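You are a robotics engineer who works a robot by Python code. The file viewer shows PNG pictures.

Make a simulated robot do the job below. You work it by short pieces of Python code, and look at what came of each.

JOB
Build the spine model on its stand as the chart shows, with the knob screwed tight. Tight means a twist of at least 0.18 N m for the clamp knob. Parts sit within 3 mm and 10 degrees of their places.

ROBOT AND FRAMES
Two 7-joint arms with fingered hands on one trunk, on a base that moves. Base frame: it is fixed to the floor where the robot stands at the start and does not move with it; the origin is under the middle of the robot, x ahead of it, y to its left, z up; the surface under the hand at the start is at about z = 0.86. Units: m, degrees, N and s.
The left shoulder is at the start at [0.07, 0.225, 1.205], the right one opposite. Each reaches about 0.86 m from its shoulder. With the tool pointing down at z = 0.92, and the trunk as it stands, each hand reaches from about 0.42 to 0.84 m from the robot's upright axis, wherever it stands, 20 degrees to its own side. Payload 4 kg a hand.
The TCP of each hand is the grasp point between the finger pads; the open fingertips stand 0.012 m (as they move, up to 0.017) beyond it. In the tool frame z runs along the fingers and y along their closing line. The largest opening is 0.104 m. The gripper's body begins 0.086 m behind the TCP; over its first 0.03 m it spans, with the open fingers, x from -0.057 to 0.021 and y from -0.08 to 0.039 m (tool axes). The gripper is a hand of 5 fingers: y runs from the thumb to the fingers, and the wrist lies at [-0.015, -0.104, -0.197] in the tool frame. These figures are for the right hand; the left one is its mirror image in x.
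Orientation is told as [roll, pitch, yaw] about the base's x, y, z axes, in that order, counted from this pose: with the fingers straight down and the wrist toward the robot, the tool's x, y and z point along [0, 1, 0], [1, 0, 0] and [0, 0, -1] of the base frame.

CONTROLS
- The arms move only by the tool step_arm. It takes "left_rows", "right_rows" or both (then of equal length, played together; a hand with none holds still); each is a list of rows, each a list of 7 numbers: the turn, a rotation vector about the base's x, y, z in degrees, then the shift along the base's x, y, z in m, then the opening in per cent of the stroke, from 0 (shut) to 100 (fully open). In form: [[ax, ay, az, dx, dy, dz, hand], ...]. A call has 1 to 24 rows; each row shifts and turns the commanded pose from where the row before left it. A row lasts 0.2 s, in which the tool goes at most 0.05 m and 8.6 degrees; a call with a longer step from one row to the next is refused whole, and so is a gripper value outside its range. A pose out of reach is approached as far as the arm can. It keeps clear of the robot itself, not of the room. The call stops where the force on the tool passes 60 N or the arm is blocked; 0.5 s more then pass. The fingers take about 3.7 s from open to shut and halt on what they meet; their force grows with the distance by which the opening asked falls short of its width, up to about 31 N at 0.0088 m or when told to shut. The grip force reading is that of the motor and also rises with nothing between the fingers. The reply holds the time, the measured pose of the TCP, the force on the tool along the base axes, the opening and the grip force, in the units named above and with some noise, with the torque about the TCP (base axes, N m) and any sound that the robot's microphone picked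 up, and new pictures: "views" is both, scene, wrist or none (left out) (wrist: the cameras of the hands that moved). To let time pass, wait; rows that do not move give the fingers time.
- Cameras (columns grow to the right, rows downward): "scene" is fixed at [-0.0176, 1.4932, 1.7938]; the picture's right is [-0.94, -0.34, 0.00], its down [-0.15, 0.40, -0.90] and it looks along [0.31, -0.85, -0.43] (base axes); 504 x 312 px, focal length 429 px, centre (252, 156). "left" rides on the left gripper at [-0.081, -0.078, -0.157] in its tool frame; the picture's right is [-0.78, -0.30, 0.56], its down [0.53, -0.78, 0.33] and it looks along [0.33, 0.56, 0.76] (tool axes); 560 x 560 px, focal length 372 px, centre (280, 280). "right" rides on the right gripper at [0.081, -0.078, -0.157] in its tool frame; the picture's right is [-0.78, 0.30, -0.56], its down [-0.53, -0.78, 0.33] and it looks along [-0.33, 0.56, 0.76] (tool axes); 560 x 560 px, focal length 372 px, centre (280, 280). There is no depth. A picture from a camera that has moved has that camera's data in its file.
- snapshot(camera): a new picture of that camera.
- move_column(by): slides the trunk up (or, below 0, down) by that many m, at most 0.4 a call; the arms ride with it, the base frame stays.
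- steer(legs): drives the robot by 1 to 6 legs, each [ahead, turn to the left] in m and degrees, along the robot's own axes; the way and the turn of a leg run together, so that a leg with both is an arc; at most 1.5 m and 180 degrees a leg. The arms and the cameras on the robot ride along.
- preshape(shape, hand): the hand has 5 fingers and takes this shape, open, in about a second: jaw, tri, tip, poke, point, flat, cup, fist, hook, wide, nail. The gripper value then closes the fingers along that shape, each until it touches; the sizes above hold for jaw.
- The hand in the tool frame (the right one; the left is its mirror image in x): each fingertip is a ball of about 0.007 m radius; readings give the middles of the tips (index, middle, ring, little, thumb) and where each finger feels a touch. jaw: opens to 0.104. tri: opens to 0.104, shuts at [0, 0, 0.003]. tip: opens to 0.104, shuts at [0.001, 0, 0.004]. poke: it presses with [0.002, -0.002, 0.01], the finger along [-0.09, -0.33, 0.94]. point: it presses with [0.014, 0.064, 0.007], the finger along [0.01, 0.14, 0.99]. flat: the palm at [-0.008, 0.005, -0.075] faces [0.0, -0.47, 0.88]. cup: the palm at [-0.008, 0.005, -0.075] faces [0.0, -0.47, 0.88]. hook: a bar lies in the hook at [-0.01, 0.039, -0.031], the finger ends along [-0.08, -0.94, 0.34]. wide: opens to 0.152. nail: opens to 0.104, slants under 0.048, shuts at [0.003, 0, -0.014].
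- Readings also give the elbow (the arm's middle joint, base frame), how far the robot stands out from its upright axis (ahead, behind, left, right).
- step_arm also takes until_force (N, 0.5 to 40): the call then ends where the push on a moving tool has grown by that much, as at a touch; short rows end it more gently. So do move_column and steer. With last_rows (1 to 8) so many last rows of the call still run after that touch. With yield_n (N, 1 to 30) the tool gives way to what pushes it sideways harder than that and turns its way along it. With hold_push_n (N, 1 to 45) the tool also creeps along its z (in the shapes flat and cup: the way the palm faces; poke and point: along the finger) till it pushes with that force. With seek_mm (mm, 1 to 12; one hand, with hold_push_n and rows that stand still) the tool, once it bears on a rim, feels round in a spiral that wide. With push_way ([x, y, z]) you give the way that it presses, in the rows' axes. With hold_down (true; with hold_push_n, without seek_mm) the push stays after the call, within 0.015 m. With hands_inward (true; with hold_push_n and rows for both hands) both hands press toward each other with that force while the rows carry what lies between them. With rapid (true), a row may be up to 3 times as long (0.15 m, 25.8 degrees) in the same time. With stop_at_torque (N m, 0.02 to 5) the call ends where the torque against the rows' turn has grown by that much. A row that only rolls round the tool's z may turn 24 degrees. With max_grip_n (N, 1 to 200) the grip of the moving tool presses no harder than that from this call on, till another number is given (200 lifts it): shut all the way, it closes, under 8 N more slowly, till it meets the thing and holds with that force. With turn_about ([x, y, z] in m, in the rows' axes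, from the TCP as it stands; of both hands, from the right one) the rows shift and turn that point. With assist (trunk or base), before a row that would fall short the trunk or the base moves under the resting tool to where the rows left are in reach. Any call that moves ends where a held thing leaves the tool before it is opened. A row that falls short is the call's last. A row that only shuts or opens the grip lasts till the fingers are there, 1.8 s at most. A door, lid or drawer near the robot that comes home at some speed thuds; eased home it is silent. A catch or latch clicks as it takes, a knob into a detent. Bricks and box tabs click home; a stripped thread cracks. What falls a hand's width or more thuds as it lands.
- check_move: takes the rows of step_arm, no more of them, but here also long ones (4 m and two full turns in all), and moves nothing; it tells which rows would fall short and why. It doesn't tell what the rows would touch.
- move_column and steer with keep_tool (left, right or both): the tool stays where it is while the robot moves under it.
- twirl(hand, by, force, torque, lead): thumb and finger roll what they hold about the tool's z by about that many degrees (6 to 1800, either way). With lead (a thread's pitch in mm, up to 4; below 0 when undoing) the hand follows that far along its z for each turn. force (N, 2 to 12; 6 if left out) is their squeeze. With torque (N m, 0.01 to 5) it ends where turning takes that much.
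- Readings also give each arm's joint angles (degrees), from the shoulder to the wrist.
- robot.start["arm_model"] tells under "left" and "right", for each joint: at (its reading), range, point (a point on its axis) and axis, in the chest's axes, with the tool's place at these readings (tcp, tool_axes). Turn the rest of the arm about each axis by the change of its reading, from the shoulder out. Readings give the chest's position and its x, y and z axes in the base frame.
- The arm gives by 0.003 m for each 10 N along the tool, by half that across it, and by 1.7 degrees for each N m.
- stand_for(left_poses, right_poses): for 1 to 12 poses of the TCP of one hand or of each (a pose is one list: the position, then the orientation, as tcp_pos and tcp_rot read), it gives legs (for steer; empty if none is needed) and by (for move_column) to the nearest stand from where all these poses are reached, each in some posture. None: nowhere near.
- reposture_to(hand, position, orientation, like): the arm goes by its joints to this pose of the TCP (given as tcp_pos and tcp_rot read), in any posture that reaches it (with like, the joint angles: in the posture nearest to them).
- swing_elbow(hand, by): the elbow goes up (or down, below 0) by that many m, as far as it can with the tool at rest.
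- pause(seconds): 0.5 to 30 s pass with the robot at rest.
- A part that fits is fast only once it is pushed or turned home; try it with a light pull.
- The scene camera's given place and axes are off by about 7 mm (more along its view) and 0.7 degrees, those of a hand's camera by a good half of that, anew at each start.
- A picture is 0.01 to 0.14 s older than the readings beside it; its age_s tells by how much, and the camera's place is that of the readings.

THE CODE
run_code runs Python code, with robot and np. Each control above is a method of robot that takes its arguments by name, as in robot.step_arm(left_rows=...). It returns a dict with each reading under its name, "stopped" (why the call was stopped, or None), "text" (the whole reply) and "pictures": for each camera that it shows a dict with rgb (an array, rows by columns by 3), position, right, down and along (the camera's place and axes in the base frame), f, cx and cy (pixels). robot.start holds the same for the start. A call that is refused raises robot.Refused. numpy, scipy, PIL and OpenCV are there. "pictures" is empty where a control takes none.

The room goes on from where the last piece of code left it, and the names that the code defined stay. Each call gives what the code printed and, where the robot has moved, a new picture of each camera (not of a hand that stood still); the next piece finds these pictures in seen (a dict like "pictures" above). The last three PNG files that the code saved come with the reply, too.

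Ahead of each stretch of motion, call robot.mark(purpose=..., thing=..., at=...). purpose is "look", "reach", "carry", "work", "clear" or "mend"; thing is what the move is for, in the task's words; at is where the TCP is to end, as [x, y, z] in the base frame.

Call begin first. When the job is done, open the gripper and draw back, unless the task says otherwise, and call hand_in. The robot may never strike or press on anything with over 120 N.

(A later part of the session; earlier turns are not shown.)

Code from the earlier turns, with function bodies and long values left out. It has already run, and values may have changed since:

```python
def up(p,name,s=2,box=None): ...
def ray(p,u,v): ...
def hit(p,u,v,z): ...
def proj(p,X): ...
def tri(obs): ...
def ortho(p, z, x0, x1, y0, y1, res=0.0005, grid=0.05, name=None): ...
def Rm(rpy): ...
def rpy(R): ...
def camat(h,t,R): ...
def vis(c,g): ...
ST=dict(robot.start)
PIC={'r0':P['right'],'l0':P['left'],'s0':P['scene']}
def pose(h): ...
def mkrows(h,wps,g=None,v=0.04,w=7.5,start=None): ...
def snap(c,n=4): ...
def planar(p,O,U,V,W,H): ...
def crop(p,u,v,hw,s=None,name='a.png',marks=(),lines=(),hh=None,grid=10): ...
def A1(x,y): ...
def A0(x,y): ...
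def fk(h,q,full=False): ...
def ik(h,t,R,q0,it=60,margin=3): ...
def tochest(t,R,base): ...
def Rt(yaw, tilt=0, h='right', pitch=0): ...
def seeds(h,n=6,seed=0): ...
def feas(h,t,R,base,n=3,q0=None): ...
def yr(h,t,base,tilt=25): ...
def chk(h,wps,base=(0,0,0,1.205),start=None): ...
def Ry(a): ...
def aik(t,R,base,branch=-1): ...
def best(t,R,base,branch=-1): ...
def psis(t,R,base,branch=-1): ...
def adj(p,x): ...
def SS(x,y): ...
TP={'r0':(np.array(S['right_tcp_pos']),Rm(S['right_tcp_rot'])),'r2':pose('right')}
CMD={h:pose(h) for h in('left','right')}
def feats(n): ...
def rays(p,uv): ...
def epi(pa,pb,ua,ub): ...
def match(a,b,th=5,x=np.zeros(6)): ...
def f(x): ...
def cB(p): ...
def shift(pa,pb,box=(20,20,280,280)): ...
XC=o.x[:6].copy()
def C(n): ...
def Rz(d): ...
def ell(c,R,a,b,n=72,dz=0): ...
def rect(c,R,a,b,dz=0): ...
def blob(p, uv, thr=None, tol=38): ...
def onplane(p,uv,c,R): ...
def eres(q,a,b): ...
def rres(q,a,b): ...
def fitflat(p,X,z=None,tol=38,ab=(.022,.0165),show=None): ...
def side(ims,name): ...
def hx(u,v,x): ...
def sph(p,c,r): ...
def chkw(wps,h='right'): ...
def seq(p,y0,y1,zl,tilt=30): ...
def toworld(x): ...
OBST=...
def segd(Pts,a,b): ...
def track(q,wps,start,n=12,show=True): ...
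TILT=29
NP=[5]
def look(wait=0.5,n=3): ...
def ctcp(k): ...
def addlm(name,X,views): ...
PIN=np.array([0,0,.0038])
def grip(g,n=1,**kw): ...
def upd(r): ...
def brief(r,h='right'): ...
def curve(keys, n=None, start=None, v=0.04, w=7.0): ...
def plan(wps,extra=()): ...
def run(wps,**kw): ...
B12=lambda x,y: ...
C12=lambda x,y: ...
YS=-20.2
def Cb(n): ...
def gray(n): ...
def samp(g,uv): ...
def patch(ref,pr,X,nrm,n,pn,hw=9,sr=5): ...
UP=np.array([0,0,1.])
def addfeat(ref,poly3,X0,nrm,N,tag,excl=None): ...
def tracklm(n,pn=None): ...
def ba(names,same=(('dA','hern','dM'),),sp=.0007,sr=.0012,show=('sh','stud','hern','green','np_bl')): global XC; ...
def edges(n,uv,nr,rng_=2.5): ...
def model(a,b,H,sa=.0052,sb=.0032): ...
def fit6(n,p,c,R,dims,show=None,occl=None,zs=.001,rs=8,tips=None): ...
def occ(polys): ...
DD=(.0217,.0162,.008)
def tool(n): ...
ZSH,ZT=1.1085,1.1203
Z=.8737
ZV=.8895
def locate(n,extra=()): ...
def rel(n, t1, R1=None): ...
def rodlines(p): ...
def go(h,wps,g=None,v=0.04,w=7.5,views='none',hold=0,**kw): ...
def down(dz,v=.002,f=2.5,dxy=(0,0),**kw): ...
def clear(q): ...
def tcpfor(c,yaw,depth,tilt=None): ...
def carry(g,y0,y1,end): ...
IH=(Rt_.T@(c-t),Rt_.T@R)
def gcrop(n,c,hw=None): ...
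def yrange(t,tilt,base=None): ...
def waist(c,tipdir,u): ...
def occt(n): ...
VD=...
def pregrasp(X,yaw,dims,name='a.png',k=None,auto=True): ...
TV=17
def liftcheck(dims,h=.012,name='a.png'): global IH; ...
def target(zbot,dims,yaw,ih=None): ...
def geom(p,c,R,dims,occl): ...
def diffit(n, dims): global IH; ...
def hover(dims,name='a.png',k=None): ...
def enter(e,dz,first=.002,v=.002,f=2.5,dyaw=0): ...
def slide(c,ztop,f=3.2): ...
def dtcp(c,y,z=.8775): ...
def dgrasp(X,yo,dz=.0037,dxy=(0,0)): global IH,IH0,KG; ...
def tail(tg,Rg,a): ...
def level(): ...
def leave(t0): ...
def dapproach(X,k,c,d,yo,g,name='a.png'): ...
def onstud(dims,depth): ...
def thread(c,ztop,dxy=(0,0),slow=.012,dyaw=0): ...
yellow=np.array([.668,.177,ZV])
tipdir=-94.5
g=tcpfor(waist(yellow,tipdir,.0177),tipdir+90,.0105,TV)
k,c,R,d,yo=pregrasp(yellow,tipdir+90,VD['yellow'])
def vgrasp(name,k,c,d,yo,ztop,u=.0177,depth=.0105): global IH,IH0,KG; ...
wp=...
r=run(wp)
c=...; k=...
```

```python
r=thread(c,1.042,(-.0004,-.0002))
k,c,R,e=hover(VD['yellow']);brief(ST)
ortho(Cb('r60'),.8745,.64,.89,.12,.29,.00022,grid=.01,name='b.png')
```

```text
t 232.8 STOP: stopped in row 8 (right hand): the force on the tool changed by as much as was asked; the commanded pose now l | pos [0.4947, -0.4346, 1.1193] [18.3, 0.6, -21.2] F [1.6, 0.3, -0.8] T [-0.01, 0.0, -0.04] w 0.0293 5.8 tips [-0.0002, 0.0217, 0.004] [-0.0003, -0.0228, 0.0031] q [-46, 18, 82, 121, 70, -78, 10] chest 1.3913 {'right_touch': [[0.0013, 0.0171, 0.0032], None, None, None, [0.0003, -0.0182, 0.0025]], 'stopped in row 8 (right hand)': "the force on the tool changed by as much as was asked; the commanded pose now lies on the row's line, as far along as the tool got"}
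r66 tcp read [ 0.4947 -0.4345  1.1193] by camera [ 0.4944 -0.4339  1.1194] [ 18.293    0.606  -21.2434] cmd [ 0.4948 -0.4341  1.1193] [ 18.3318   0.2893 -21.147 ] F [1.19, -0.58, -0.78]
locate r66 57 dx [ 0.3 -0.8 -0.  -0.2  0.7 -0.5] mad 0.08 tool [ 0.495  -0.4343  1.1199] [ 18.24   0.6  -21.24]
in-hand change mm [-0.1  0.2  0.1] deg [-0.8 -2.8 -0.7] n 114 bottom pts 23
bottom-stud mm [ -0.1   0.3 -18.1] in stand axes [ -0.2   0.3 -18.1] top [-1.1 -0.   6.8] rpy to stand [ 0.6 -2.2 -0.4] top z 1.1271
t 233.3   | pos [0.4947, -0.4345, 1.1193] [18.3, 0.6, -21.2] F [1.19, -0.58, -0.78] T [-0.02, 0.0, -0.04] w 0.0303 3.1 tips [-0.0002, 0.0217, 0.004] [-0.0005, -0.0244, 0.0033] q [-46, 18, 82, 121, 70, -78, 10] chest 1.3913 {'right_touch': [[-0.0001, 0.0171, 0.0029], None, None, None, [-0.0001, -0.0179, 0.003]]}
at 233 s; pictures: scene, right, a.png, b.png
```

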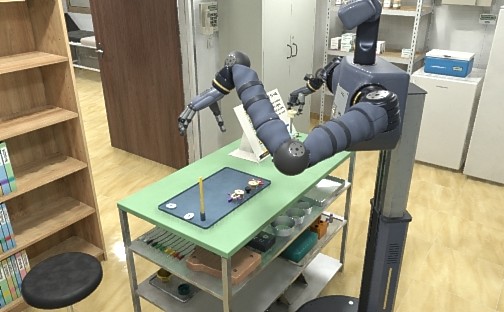

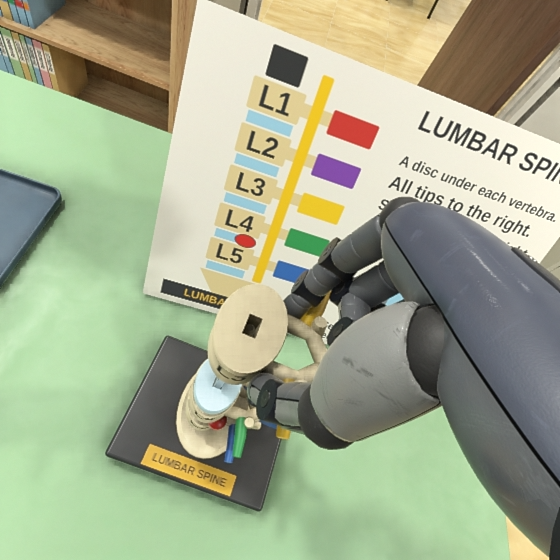

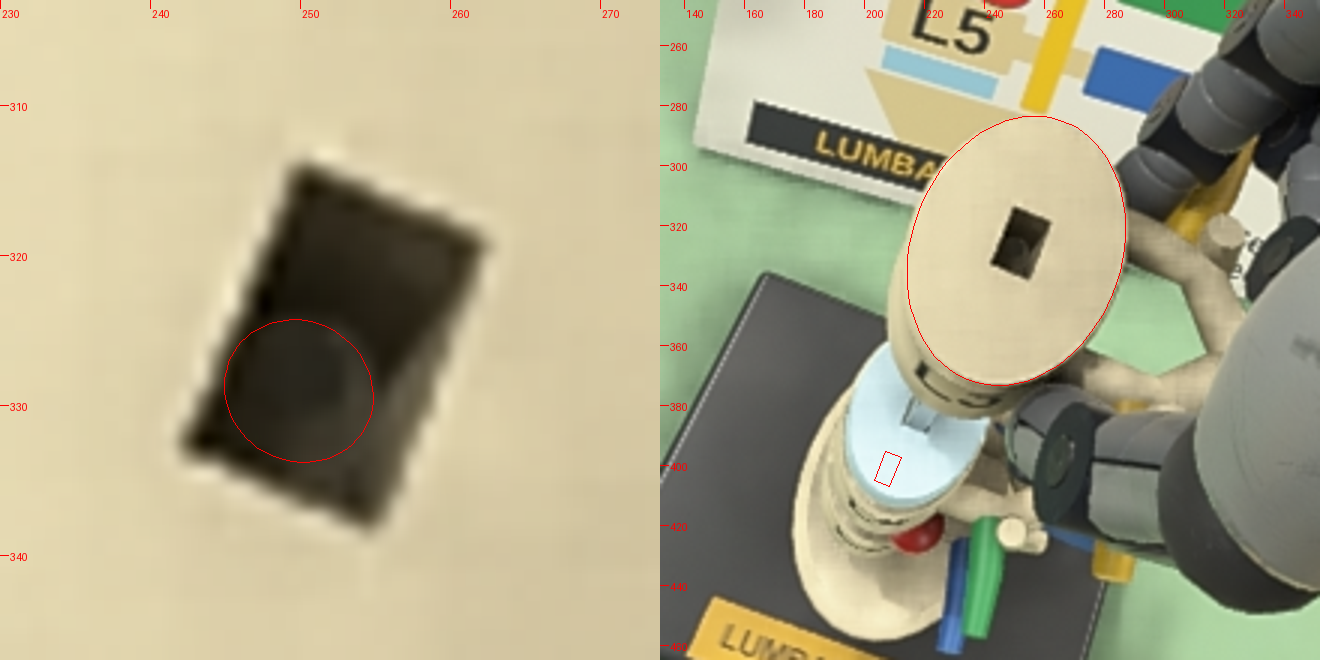

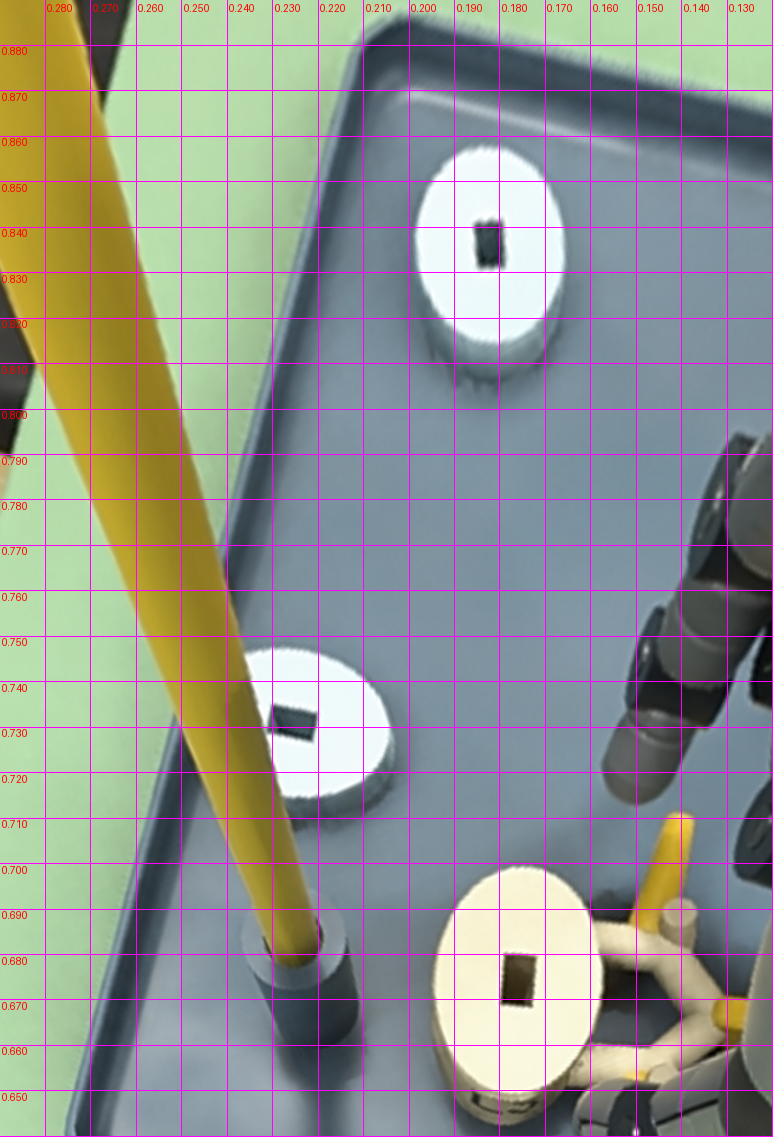

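```python
r=thread(c,1.042,(.0008,-.0003),slow=.008)
k,c,R,e=hover(VD['yellow']);brief(ST)
```

```text
t 239.1 STOP: stopped in row 17 (right hand): the force on the tool changed by as much as was asked; the commanded pose now  | pos [0.4961, -0.4356, 1.0324] [18.3, 0.6, -21.2] F [0.9, 0.3, 0.6] T [0.0, 0.01, -0.03] w 0.0288 5.8 tips [-0.0002, 0.0217, 0.004] [-0.0005, -0.0231, 0.0028] q [-42, 12, 72, 114, 64, -69, 0] chest 1.3913 {'right_touch': [[0.0011, 0.0167, 0.003], None, None, None, [0.0002, -0.018, 0.0021]], 'stopped in row 17 (right hand)': "the force on the tool changed by as much as was asked; the commanded pose now lies on the row's line, as far along as the tool got"}
r67 tcp read [ 0.4961 -0.4356  1.0324] by camera [ 0.4964 -0.4355  1.031 ] [ 18.2254   0.6466 -21.1734] cmd [ 0.4956 -0.4344  1.0324] [ 18.3318   0.2893 -21.147 ] F [0.71, -0.27, 0.79]
locate r67 55 dx [-0.1 -0.1 -1.3 -0.6  0.4  0.8] mad 0.08 tool [ 0.4957 -0.4352  1.0321] [ 18.22   0.66 -21.23]
in-hand change mm [0.2 0.5 1.1] deg [-0.9 -0.5  1.6] n 96 bottom pts 22
bottom-stud mm [   0.    -0.1 -105. ] in stand axes [   0.1   -0.1 -105. ] top [  0.1  -0.3 -80. ] rpy to stand [0.5 0.1 2. ] top z 1.0403
t 239.6   | pos [0.4961, -0.4356, 1.0324] [18.3, 0.6, -21.2] F [0.71, -0.27, 0.79] T [0.03, 0.05, 0.0] w 0.0288 5.2 tips [-0.0002, 0.0217, 0.004] [-0.0005, -0.0231, 0.0028] q [-42, 12, 72, 114, 64, -69, 0] chest 1.3913 {'right_touch': [[0.0013, 0.0172, 0.0035], None, None, None, [0.0, -0.0182, 0.0019]]}
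at 240 s; pictures: scene, right, a.png
```

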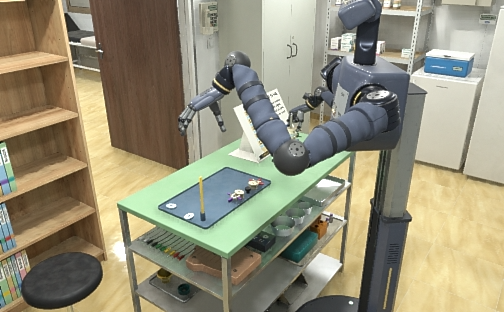

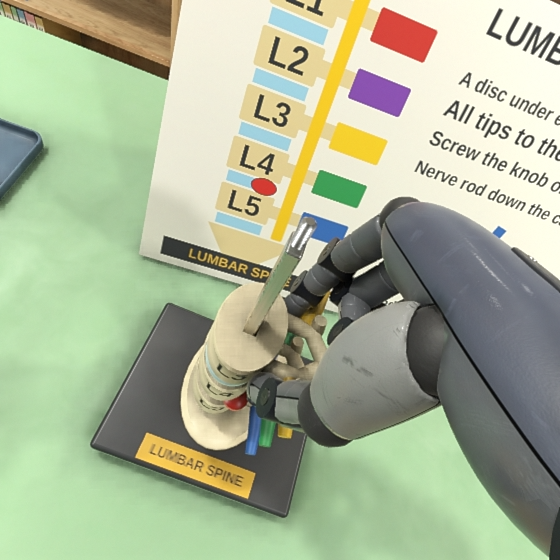

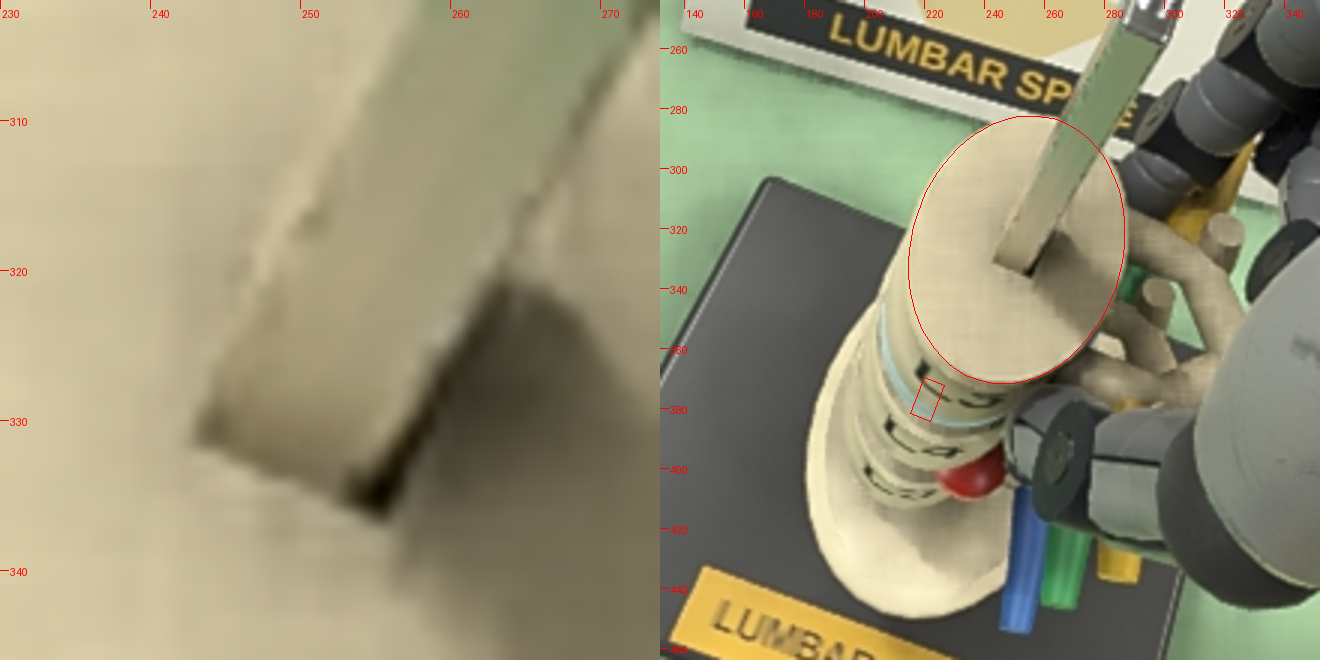

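```python
robot.mark(purpose='clear',thing='L3 vertebra (yellow)',at=[0.498,-0.455,1.14])
r=grip(50)
dL=np.array([.7312,.2257,Z]);IX=np.array([0,.0285,.0042]);yh=35;Rd=Rt(yh,TILT)
g=dL+[0,0,.0064]-Rd@IX;t0,Rc=CMD['right'];print(g)
w0=[(t0+[0,-.001,.012],Rc)]
wp=w0+curve(leave(t0)+[([.63,-.30,1.135],-2,24),([.71,.04,1.0],26,28),(g+[0,-.008,.036],yh,TILT)],start=w0[-1],n=21)+[(g+[0,y,z],Rd) for y,z in((-.002,.024),(0,.02))]
plan(wp,[(g,Rd),(g+[.008,-.085,0],Rd)]);print(len(mkrows('right',wp,None,.0499,8.5)[0]))
```

```text
t 241.3   | pos [0.4961, -0.4357, 1.0321] [18.3, 0.6, -21.2] F [0.07, -0.03, 0.37] T [0.03, -0.01, 0.0] w 0.0524 0.1 tips [-0.0002, 0.0325, 0.004] [-0.0003, -0.0331, 0.0029] q [-42, 12, 72, 114, 64, -69, 0] chest 1.3913 {}
[0.709  0.2077 0.8838]
rows 24 ok True end [ 25.  22. -23.  62.  63. -45.  -7.] margin [ 18.  36.  62.  26.  85.  34. 145.] {'rod': 0.072, 'chart': 0.182, 'nerve': 0.087, 'cam': 0.051, 'h_rod': 0.015, 'h_chart': 0.114, 'h_nerve': 0.024}
every row is in reach
24
at 241 s; pictures: scene, right
```

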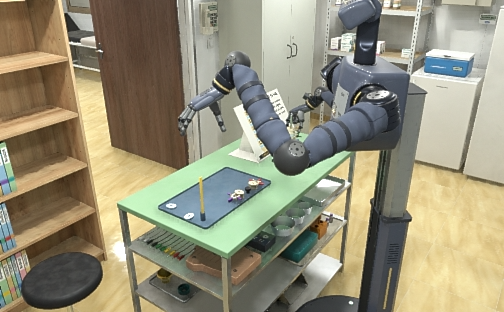

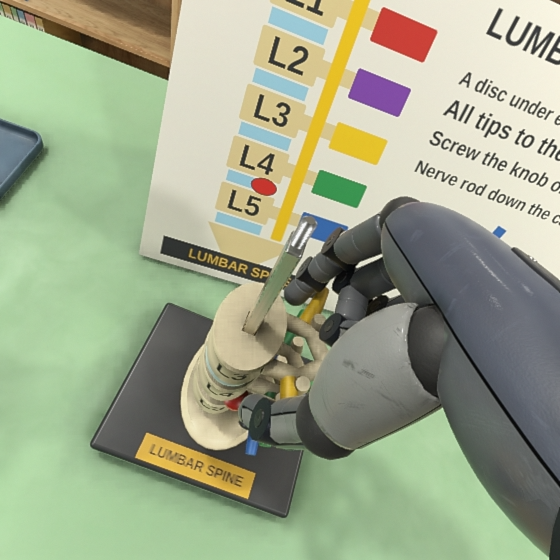

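```python
robot.mark(purpose='reach',thing='fourth disc',at=g.round(3).tolist())
r=run([(a,b,50 if i<4 else 41) for i,(a,b) in enumerate(wp)])
k,c,R,d,yo=pregrasp(dL,79,DD)
t,Rt_=tool(k);print('index',t+Rt_@IX,'slot',c,PIC[k]['tips'][0])
```

```text
t 246.7   | pos [0.7092, 0.2077, 0.903] [29.0, 0.2, 35.0] F [0.2, -0.1, 0.5] T [0.02, -0.01, -0.03] w 0.0435 0.1 tips [0.0002, 0.0276, 0.0041] [0.0001, -0.0292, 0.0031] q [31, 13, -27, 58, 52, -45, 2] chest 1.3913 {}
r68 tcp read [0.7092 0.2075 0.9029] by camera [0.7088 0.2083 0.9036] [28.9256  0.3825 34.9131] cmd [0.709  0.2077 0.9038] [29. -0. 35.] F [-0.49, 0.11, -0.38]
fit r68 c [0.7303 0.2261 0.8739] rpy [ 0.1 -0.1 78.7] normal [ 0.001 -0.001  1.   ] n 129 mad 0.15
a.png origin 232 267 scale 8
offset mm along/across pinch [28.2  0.6  0. ] yaw diff 43.8 depth -26.8
index [0.731  0.2263 0.8998] slot [0.7303 0.2261 0.8739] [0.0002 0.0276 0.0041]
at 247 s; pictures: scene, right, a.png
```

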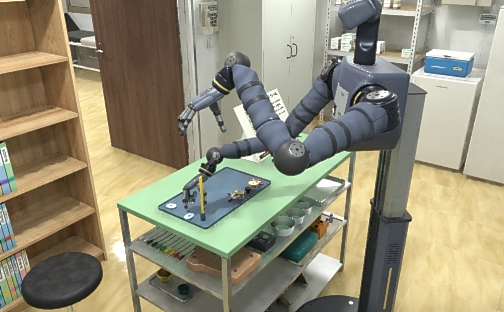

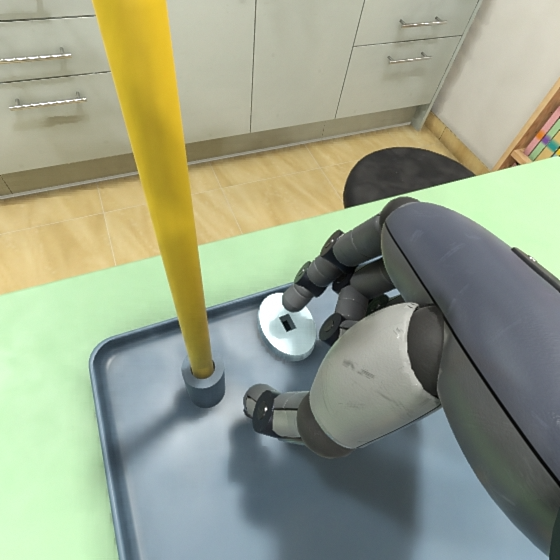

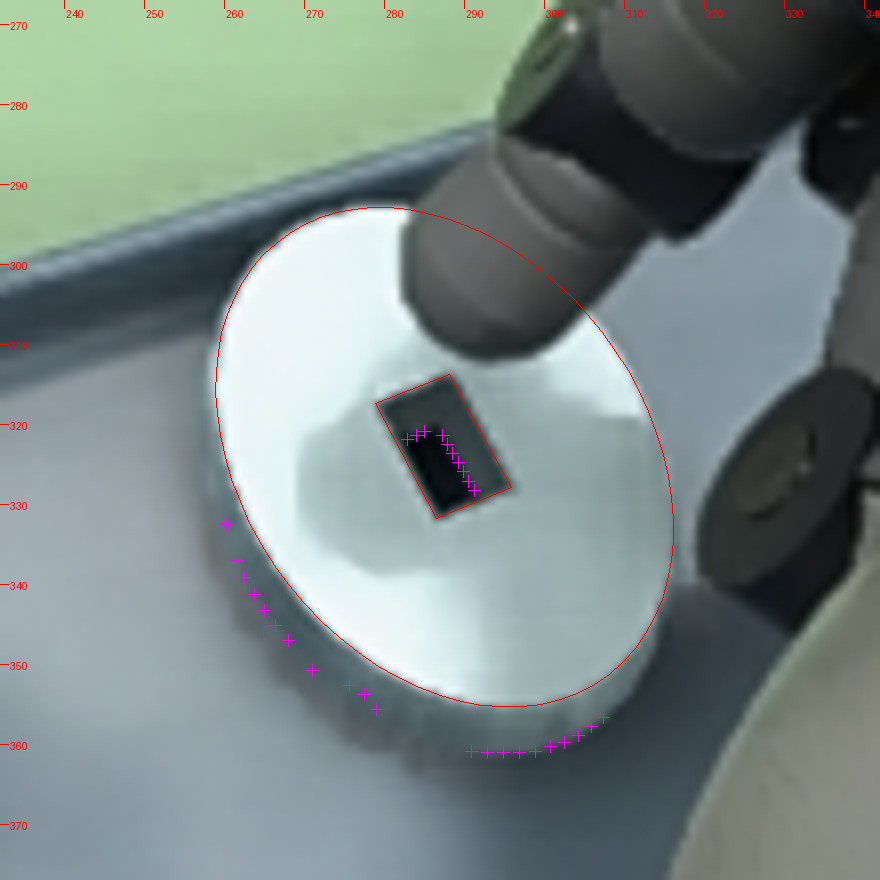

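```python
t0=CMD['right'][0]+[-.0008,-.0015,0]
r=go('right',[(t0-[0,0,.015],None,None,.005),(t0-[0,0,.024],None,None,.001)],until_force=2.2)
k=look();brief(ST);ka=k
robot.mark(purpose='work',thing='fourth disc, drawn clear of the nerve rod',at=[0.708,0.125,0.884])
r=go('right',[(CMD['right'][0]+[0,-.02,0],None,None,.005)])
k=look();brief(ST)
side([crop(PIC[n],285,320,55,6,None) for n in(ka,k)],'a.png')
```

```text
t 250.4 STOP: stopped in row 13 (right hand): the force on the tool changed by as much as was asked; the commanded pose now  | pos [0.7087, 0.206, 0.8827] [29.0, 0.2, 35.0] F [-0.1, -0.8, 1.0] T [-0.02, -0.01, -0.03] w 0.0433 0.1 tips [0.0002, 0.0276, 0.0041] [0.0001, -0.0292, 0.0031] q [31, 12, -26, 54, 54, -42, -2] chest 1.3913 {'right_touch': [[-0.0032, 0.0297, 0.0098], None, None, None, None], 'stopped in row 13 (right hand)': "the force on the tool changed by as much as was asked; the commanded pose now lies on the row's line, as far along as the tool got"}
r69 tcp read [0.7087 0.2058 0.8827] by camera [0.7093 0.2047 0.8832] [28.8748  0.3688 34.9115] cmd [0.7082 0.2062 0.8827] [29. -0. 35.] F [-0.15, -0.14, 0.98]
t 250.9   | pos [0.7087, 0.2058, 0.8827] [29.0, 0.2, 35.0] F [-0.15, -0.14, 0.98] T [0.0, -0.02, 0.03] w 0.0438 0.0 tips [0.0002, 0.0276, 0.0041] [0.0001, -0.0292, 0.0031] q [31, 12, -26, 54, 54, -42, -2] chest 1.3913 {'right_touch': [[-0.0022, 0.0302, 0.0089], None, None, None, None]}
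t 252.2   | pos [0.7086, 0.1867, 0.8824] [29.0, 0.1, 34.9] F [-0.4, 0.6, 1.7] T [0.04, -0.02, 0.02] w 0.0439 0.1 tips [0.0002, 0.0276, 0.0041] [0.0001, -0.0292, 0.0031] q [29, 15, -26, 57, 56, -43, -2] chest 1.3915 {'right_touch': [[-0.0022, 0.0302, 0.0107], None, None, None, None]}
r70 tcp read [0.709  0.1862 0.8828] by camera [0.7086 0.1851 0.8838] [28.9502  0.0405 34.8622] cmd [0.7082 0.1862 0.8827] [29. -0. 35.] F [0.51, 0.31, 3.11]
t 252.9   | pos [0.709, 0.1862, 0.8828] [29.0, 0.1, 34.9] F [0.51, 0.31, 3.11] T [0.06, -0.07, 0.0] w 0.0408 0.1 tips [0.0007, 0.0285, 0.0045] [0.0001, -0.0292, 0.0031] q [29, 15, -26, 57, 56, -43, -2] chest 1.3915 {'right_touch': [[-0.0011, 0.0293, 0.011], None, None, None, None]}
at 253 s; pictures: scene, right, a.png
```

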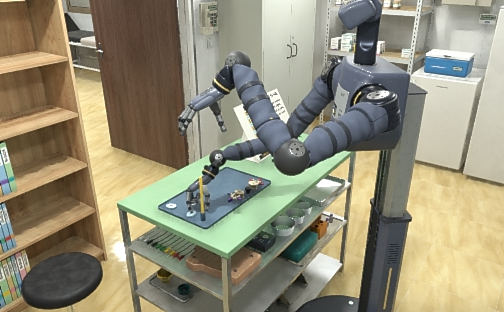

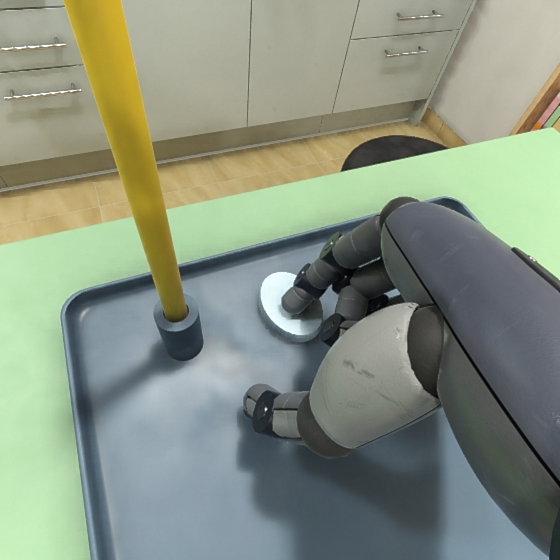

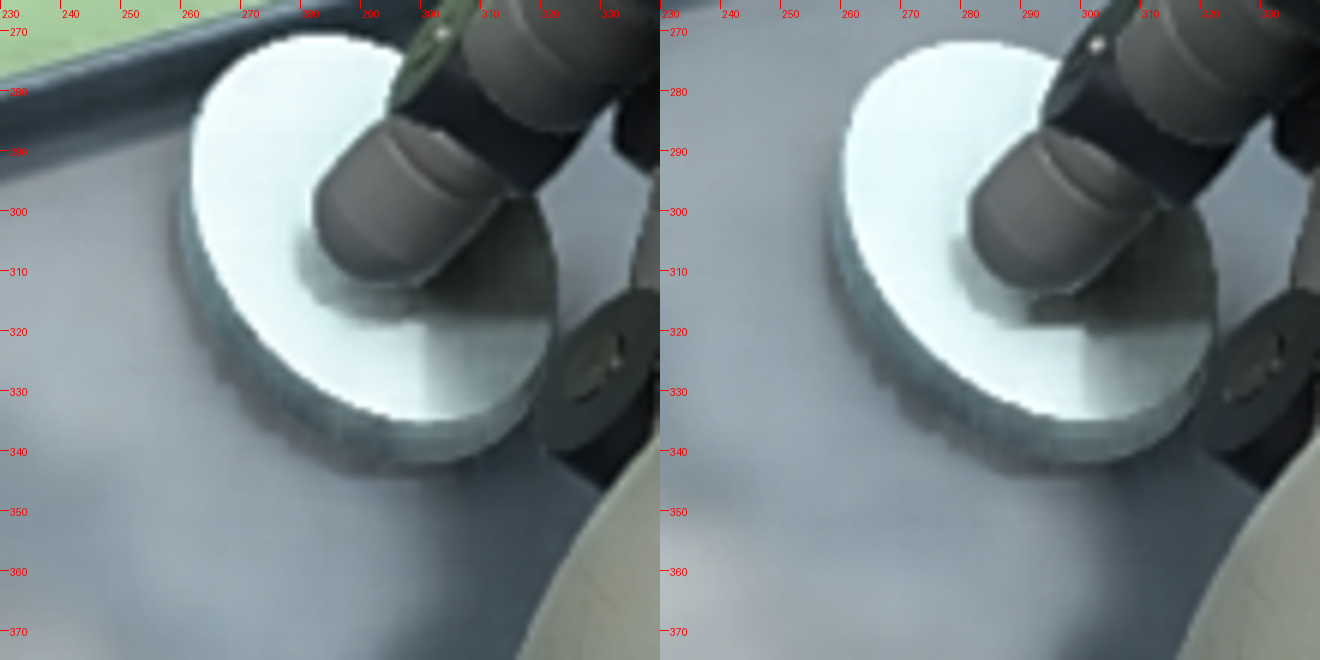

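```python
r=go('right',[(CMD['right'][0]+[0,-.06,.0002],None,None,.008)])
k=look(0);t,Rt_=tool(k);k,c,R,d,yo=pregrasp(np.r_[(t+Rt_@IX)[:2]+[0,.0015],Z],79,DD,'b.png',k=k,auto=False)
d4=np.r_[c[:2],Z];yh=yo-90;g=dtcp(d4,yh)+[-.001,0,0];t0,Rc=CMD['right']
robot.mark(purpose='reach',thing='fourth disc',at=g.round(3).tolist())
w0=[(t0+[0,0,.006],Rc)]
wp=w0+curve([(t0+[.003,0,.018],30,TILT),(g+[0,0,.024],yh,TILT)],start=w0[-1])
plan(wp,[(g,Rt(yh,TILT))])
r=run(wp)
k,c,R,d,yo=pregrasp(d4,yo,DD,None)
k,c,R,d,yo=dapproach(d4,k,c,d,yo,g)
```

```text
t 254.9   | pos [0.7081, 0.1279, 0.8816] [29.0, 0.2, 34.9] F [0.3, -0.4, 3.3] T [0.03, -0.05, -0.03] w 0.0441 0.1 tips [0.0003, 0.0283, 0.0042] [0.0001, -0.0292, 0.0031] q [24, 21, -23, 64, 61, -45, -6] chest 1.3915 {'right_touch': [[-0.0025, 0.031, 0.0089], None, None, None, None]}
r71 tcp read [0.7081 0.1279 0.8816] by camera [0.708  0.1272 0.882 ] [28.9458  0.1743 34.9701] cmd [0.7082 0.1262 0.8829] [29. -0. 35.] F None
fit r71 c [0.7301 0.1479 0.8734] rpy [-0.  0. 74.] normal [-0.     0.001  1.   ] n 76 mad 0.36
b.png origin 234 246 scale 8
offset mm along/across pinch [30.3  2.7  0. ] yaw diff 39.0 depth -5.7
rows 11 ok True end [ 14.  -3.  -5.  74. -17. -44.  64.] margin [ 79.  20. 124.  63. 103.  67. 108.] {'rod': 0.183, 'chart': 0.27, 'nerve': 0.104, 'cam': 0.045, 'h_rod': 0.471, 'h_chart': 0.364, 'h_nerve': 0.061}
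every row is in reach
t 257.5   | pos [0.729, 0.1443, 0.9005] [28.9, 0.2, -16.1] F [0.3, 0.1, -0.1] T [-0.01, 0.01, 0.02] w 0.0443 0.1 tips [0.0003, 0.0283, 0.0042] [0.0001, -0.0292, 0.0031] q [16, 7, -18, 78, -12, -51, 76] chest 1.3918 {}
r72 tcp read [0.729  0.1445 0.9007] by camera [0.7299 0.1451 0.9011] [ 28.8754   0.0394 -15.7769] cmd [0.7295 0.1459 0.9015] [ 29.       0.     -16.0252] F [-0.02, -0.22, 0.03]
fit r72 c [0.732  0.1474 0.8737] rpy [-0.   0.  88.1] normal [-0.001  0.     1.   ] n 110 mad 0.15
offset mm along/across pinch [1.8 1.1 0. ] yaw diff 13.8 depth -24.5
t 259.7   | pos [0.7323, 0.1454, 0.8789] [29.1, 0.3, -2.0] F [0.0, 0.3, 0.4] T [0.0, 0.01, -0.01] w 0.0443 0.0 tips [0.0003, 0.0283, 0.0042] [0.0001, -0.0292, 0.0031] q [19, 15, -25, 72, 7, -40, 63] chest 1.3913 {}
r73 tcp read [0.7325 0.1453 0.8789] by camera [0.733  0.1448 0.8806] [29.1121  0.2593 -2.0425] cmd [0.7325 0.1457 0.8805] [29.     0.    -2.184] F [-0.16, -0.27, -0.48]
fit r73 c [0.7325 0.1475 0.8743] rpy [-0.1 -0.1 87.9] normal [-0.003 -0.001  1.   ] n 122 mad 0.16
a.png origin 221 293 scale 8
offset mm along/across pinch [-0.2  1.1  0. ] yaw diff -0.0 depth -3.5
at 260 s; pictures: scene, right, b.png, a.png
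```

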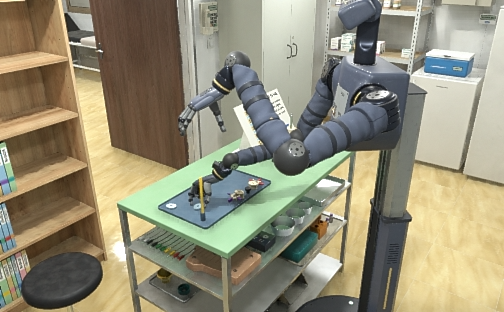

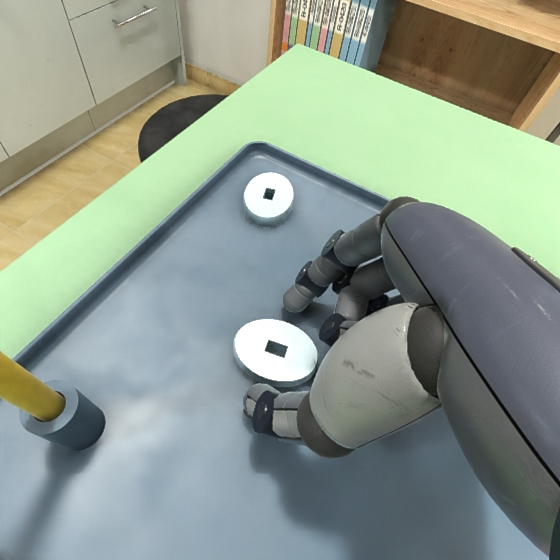

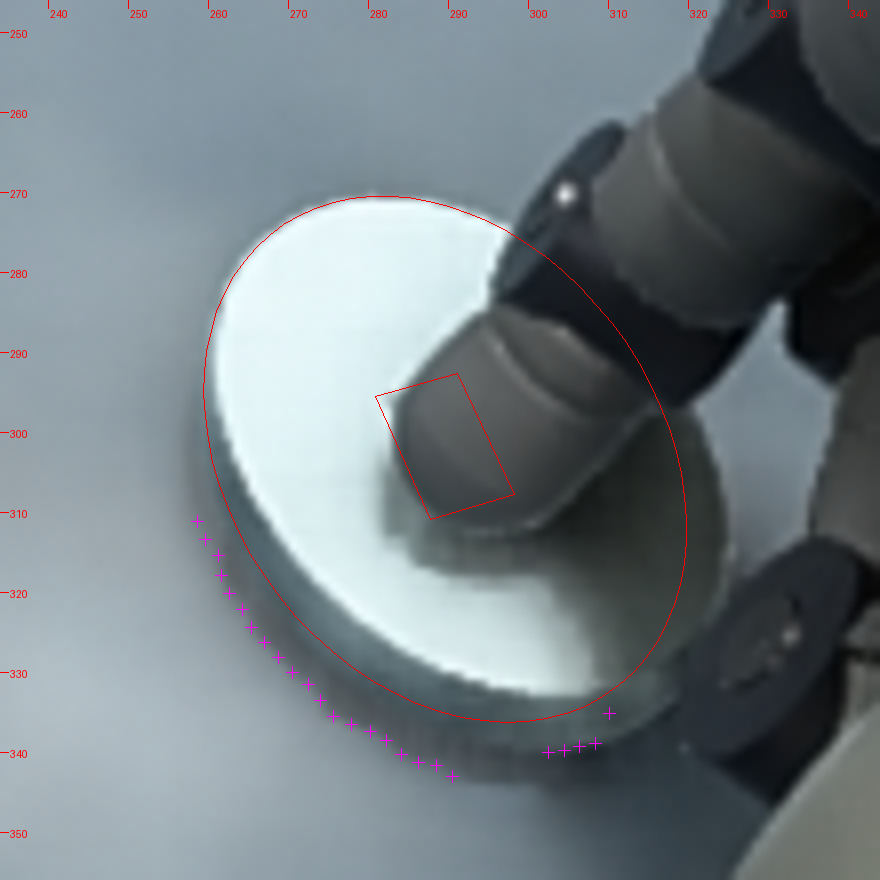

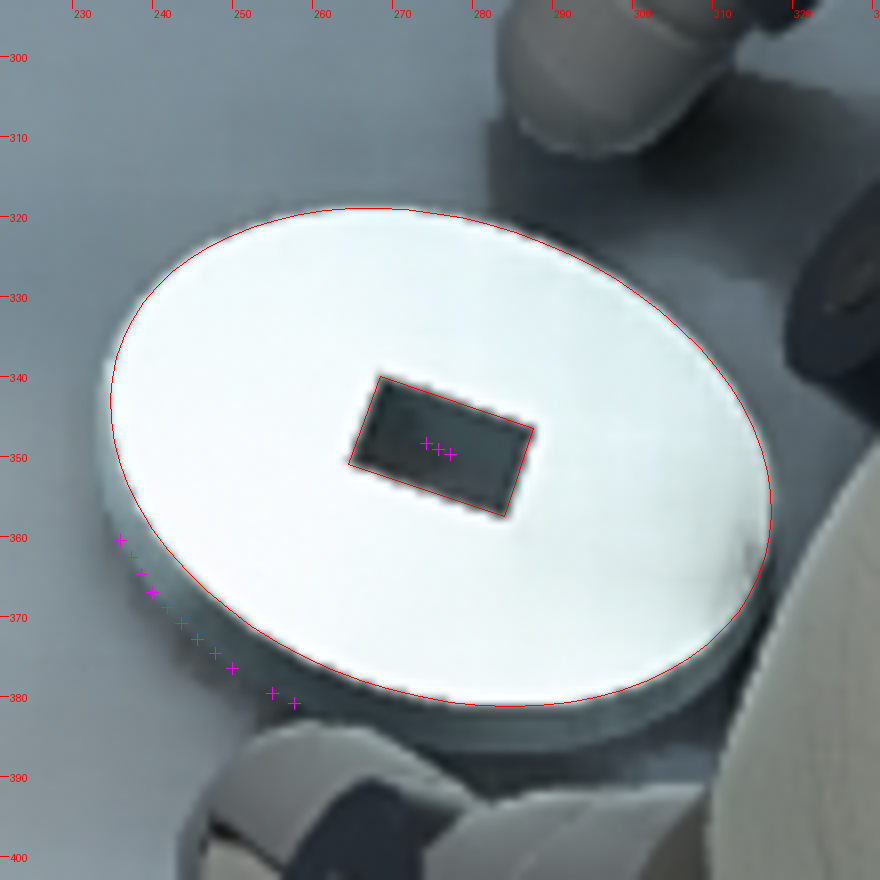

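```python
if dgrasp(np.r_[c[:2],Z],yo,dz=.0035,dxy=(0,.0008)):
    robot.mark(purpose='carry',thing='fourth disc',at=[0.502,-0.417,1.052])
    liftcheck(DD)
    tg,Rg=target(ZT+.005,DD,YS+180,(IH[0],IH0[1]));tg=tg+[-.0006,.0008,0];e=rpy(Rg);print(tg,e)
    t0=CMD['right'][0];a=np.array([.008,.008,.012])
    wp=curve([(t0+[0,-.012,.04],0,TILT),([.69,-.11,1.05],28,TILT),([.61,-.29,1.15],54,TILT),(tg+a,e[2],e[0],e[1])],n=21)+tail(tg,Rg,a)
    plan(wp,[(tg-[0,0,.085],Rg)])
```

```text
t 262.0 STOP: stopped in row 4 (right hand): the force on the tool changed by as much as was asked; the commanded pose now l | pos [0.7348, 0.1455, 0.8783] [29.0, 0.1, -2.1] F [0.3, -0.5, 1.4] T [0.0, -0.07, 0.01] w 0.0407 0.1 tips [0.0007, 0.028, 0.0051] [0.0001, -0.0292, 0.0031] q [19, 15, -25, 71, 7, -40, 63] chest 1.3913 {'right_touch': [[-0.0047, 0.0297, 0.0122], None, None, None, None], 'stopped in row 4 (right hand)': "the force on the tool changed by as much as was asked; the commanded pose now lies on the row's line, as far along as the tool got"}
t 263.4   | pos [0.7349, 0.1458, 0.878] [29.2, 0.3, -2.0] F [-0.26, -0.28, 1.44] T [0.01, -0.02, -0.02] w 0.0296 2.4 tips [-0.0009, 0.0205, 0.0047] [-0.0003, -0.025, 0.0031] q [19, 15, -25, 71, 7, -40, 63] chest 1.3913 {'right_touch': [[0.0007, 0.015, 0.0053], None, None, None, [-0.0003, -0.0193, 0.0045]]}
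r74 tcp read [0.7349 0.1458 0.878 ] by camera [0.7328 0.1445 0.8773] [29.1273  0.2902 -1.9105] cmd [0.7325 0.1462 0.8785] [29.     0.    -2.184] F [-0.26, -0.28, 1.44]
fit r74 c [0.7315 0.1481 0.873 ] rpy [-0.1 -0.  89. ] normal [-0.001 -0.001  1.   ] n 102 mad 0.22
offset mm along/across pinch [-0.9  1.9  0. ] yaw diff 0.9 depth -1.4
t 264.4   | pos [0.7325, 0.1459, 0.8895] [29.2, 0.3, -2.0] F [0.9, -0.6, 0.2] T [0.0, 0.0, 0.01] w 0.0304 3.0 tips [-0.0009, 0.0205, 0.0047] [-0.0003, -0.025, 0.0031] q [19, 15, -24, 74, 7, -42, 63] chest 1.3913 {'right_touch': [[0.0015, 0.0143, 0.004], None, None, None, [-0.0002, -0.0185, 0.005]]}
r75 tcp read [0.7326 0.1458 0.8895] by camera [0.7327 0.1458 0.8884] [29.0485  0.2896 -2.065 ] cmd [0.7325 0.1462 0.8905] [29.     0.    -2.184] F [0.25, -0.05, 0.0]
t 264.9   | pos [0.7326, 0.1458, 0.8895] [29.2, 0.3, -2.0] F [0.25, -0.05, 0.0] T [0.04, 0.0, -0.02] w 0.0304 3.5 tips [-0.0009, 0.0205, 0.0047] [-0.0003, -0.025, 0.0031] q [19, 15, -24, 74, 7, -42, 63] chest 1.3913 {'right_touch': [[0.001, 0.0142, 0.0037], None, None, None, [0.0002, -0.0187, 0.0048]]}
fit r75 c [0.7304 0.1491 0.8855] rpy [-0.  -2.2 90.3] normal [-0.001 -0.039  0.999] n 104 mad 0.15
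IH [ 0.0014 -0.0024  0.0041] [ 0.001  -0.0013  0.0054]
[ 0.5053 -0.4156  1.1362] [29.0772  0.3536 68.919 ]
rows 24 ok True end [ -42.   55.   51.   73.  106. -106.  -71.] margin [ 19.  39.  82.  43.  49.   1. 101.] {'rod': 0.074, 'chart': 0.136, 'nerve': 0.122, 'cam': 0.068, 'h_rod': 0.012, 'h_chart': 0.12, 'h_nerve': 0.071}
every row is in reach
at 265 s; pictures: scene, right, a.png
```

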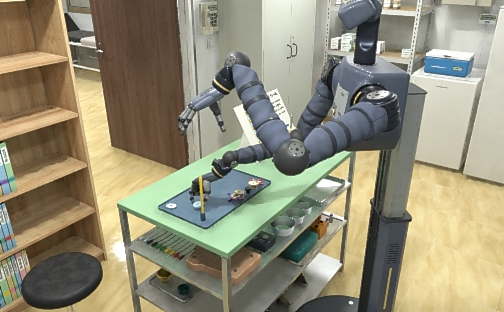

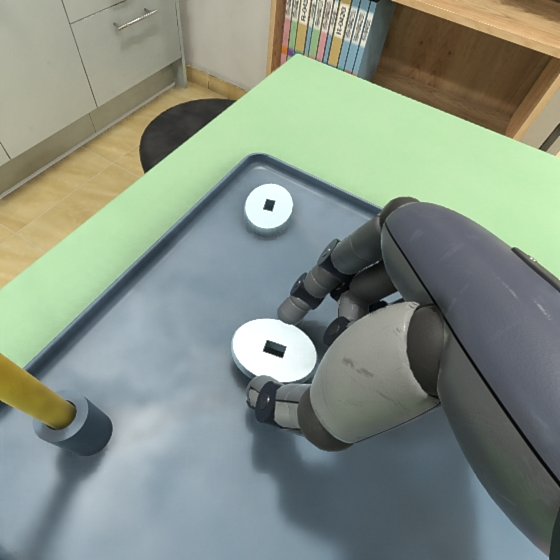

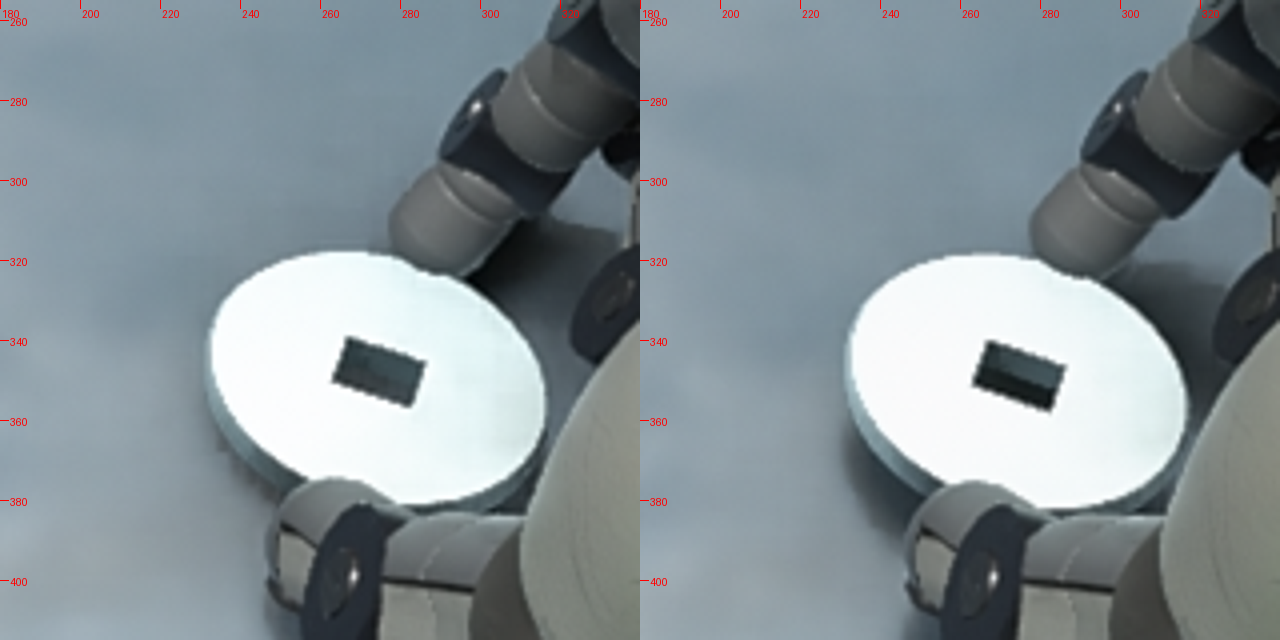

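```python
def alongray(c,dz):
    ct=adj(camat('right',np.zeros(3),np.eye(3)),XC);v=ct['position']-c;upv=tool(KG)[1].T@UP;return c+v*dz/(v@upv)
IH0=(alongray(IH0[0],.0011),IH0[1])
r=run(wp)
if not r['stopped']:k,c,R,e=onstud(DD,.008)
```

```text
t 270.1   | pos [0.5048, -0.4184, 1.1346] [29.1, 0.7, 68.7] F [0.1, -0.5, 0.5] T [0.02, 0.01, 0.0] w 0.0294 3.3 tips [-0.0009, 0.0205, 0.0047] [-0.0003, -0.025, 0.0031] q [-50, 58, 64, 79, 112, -112, -62] chest 1.3915 {'right_touch': [[0.0013, 0.0151, 0.0054], None, None, None, [-0.0005, -0.0186, 0.0056]]}
r76 tcp read [ 0.5049 -0.4183  1.1346] by camera [ 0.5046 -0.4171  1.135 ] [29.2168  0.591  68.8531] cmd [ 0.5053 -0.4156  1.1362] [29.0772  0.3536 68.919 ] F [0.06, 0.12, 0.04]
locate r76 21 dx [ 0.4  0.3 -0.4 -1.7  0.9  0.9] mad 0.1 tool [ 0.5051 -0.4179  1.1351] [29.18  0.67 68.77]
in-hand change mm [-0.2  0.  -0.8] deg [-0.6 -0.5  0.7] n 90 bottom pts 13
bottom-stud mm [-0.8 -0.9  2.8] in stand axes [-0.4 -1.1  2.8] top [-0.3 -1.2 10.8] rpy to stand [  -0.3   -0.6 -179.5] top z 1.1311
t 272.2   | pos [0.5061, -0.417, 1.1223] [29.2, 0.7, 68.7] F [-0.2, -0.4, -0.1] T [0.02, 0.02, -0.01] w 0.0289 3.3 tips [-0.0009, 0.0205, 0.0047] [-0.0003, -0.025, 0.0031] q [-50, 57, 62, 79, 111, -110, -63] chest 1.3915 {'right_touch': [[0.0009, 0.0141, 0.0051], None, None, None, [-0.0001, -0.0198, 0.0052]]}
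r77 tcp read [ 0.5063 -0.417   1.1224] by camera [ 0.5065 -0.416   1.1237] [29.197   0.7462 68.8003] cmd [ 0.506  -0.4149  1.1253] [29.0772  0.3536 68.919 ] F [-0.09, -0.06, -0.1]
locate r77 20 dx [-0.3 -0.1 -0.   0.2  0.   0.6] mad 0.09 tool [ 0.5063 -0.4159  1.1237] [29.22  0.74 68.77]
in-hand change mm [-0.1  0.5 -0.4] deg [ 0.2 -1.2 -0.3] n 85 bottom pts 10
bottom-stud mm [ 0.   0.6 -8.1] in stand axes [-0.2  0.6 -8.1] top [-0.   0.7 -0.1] rpy to stand [  0.6  -1.4 179.6] top z 1.1202
at 273 s; pictures: scene, right, a.png, b.png
```

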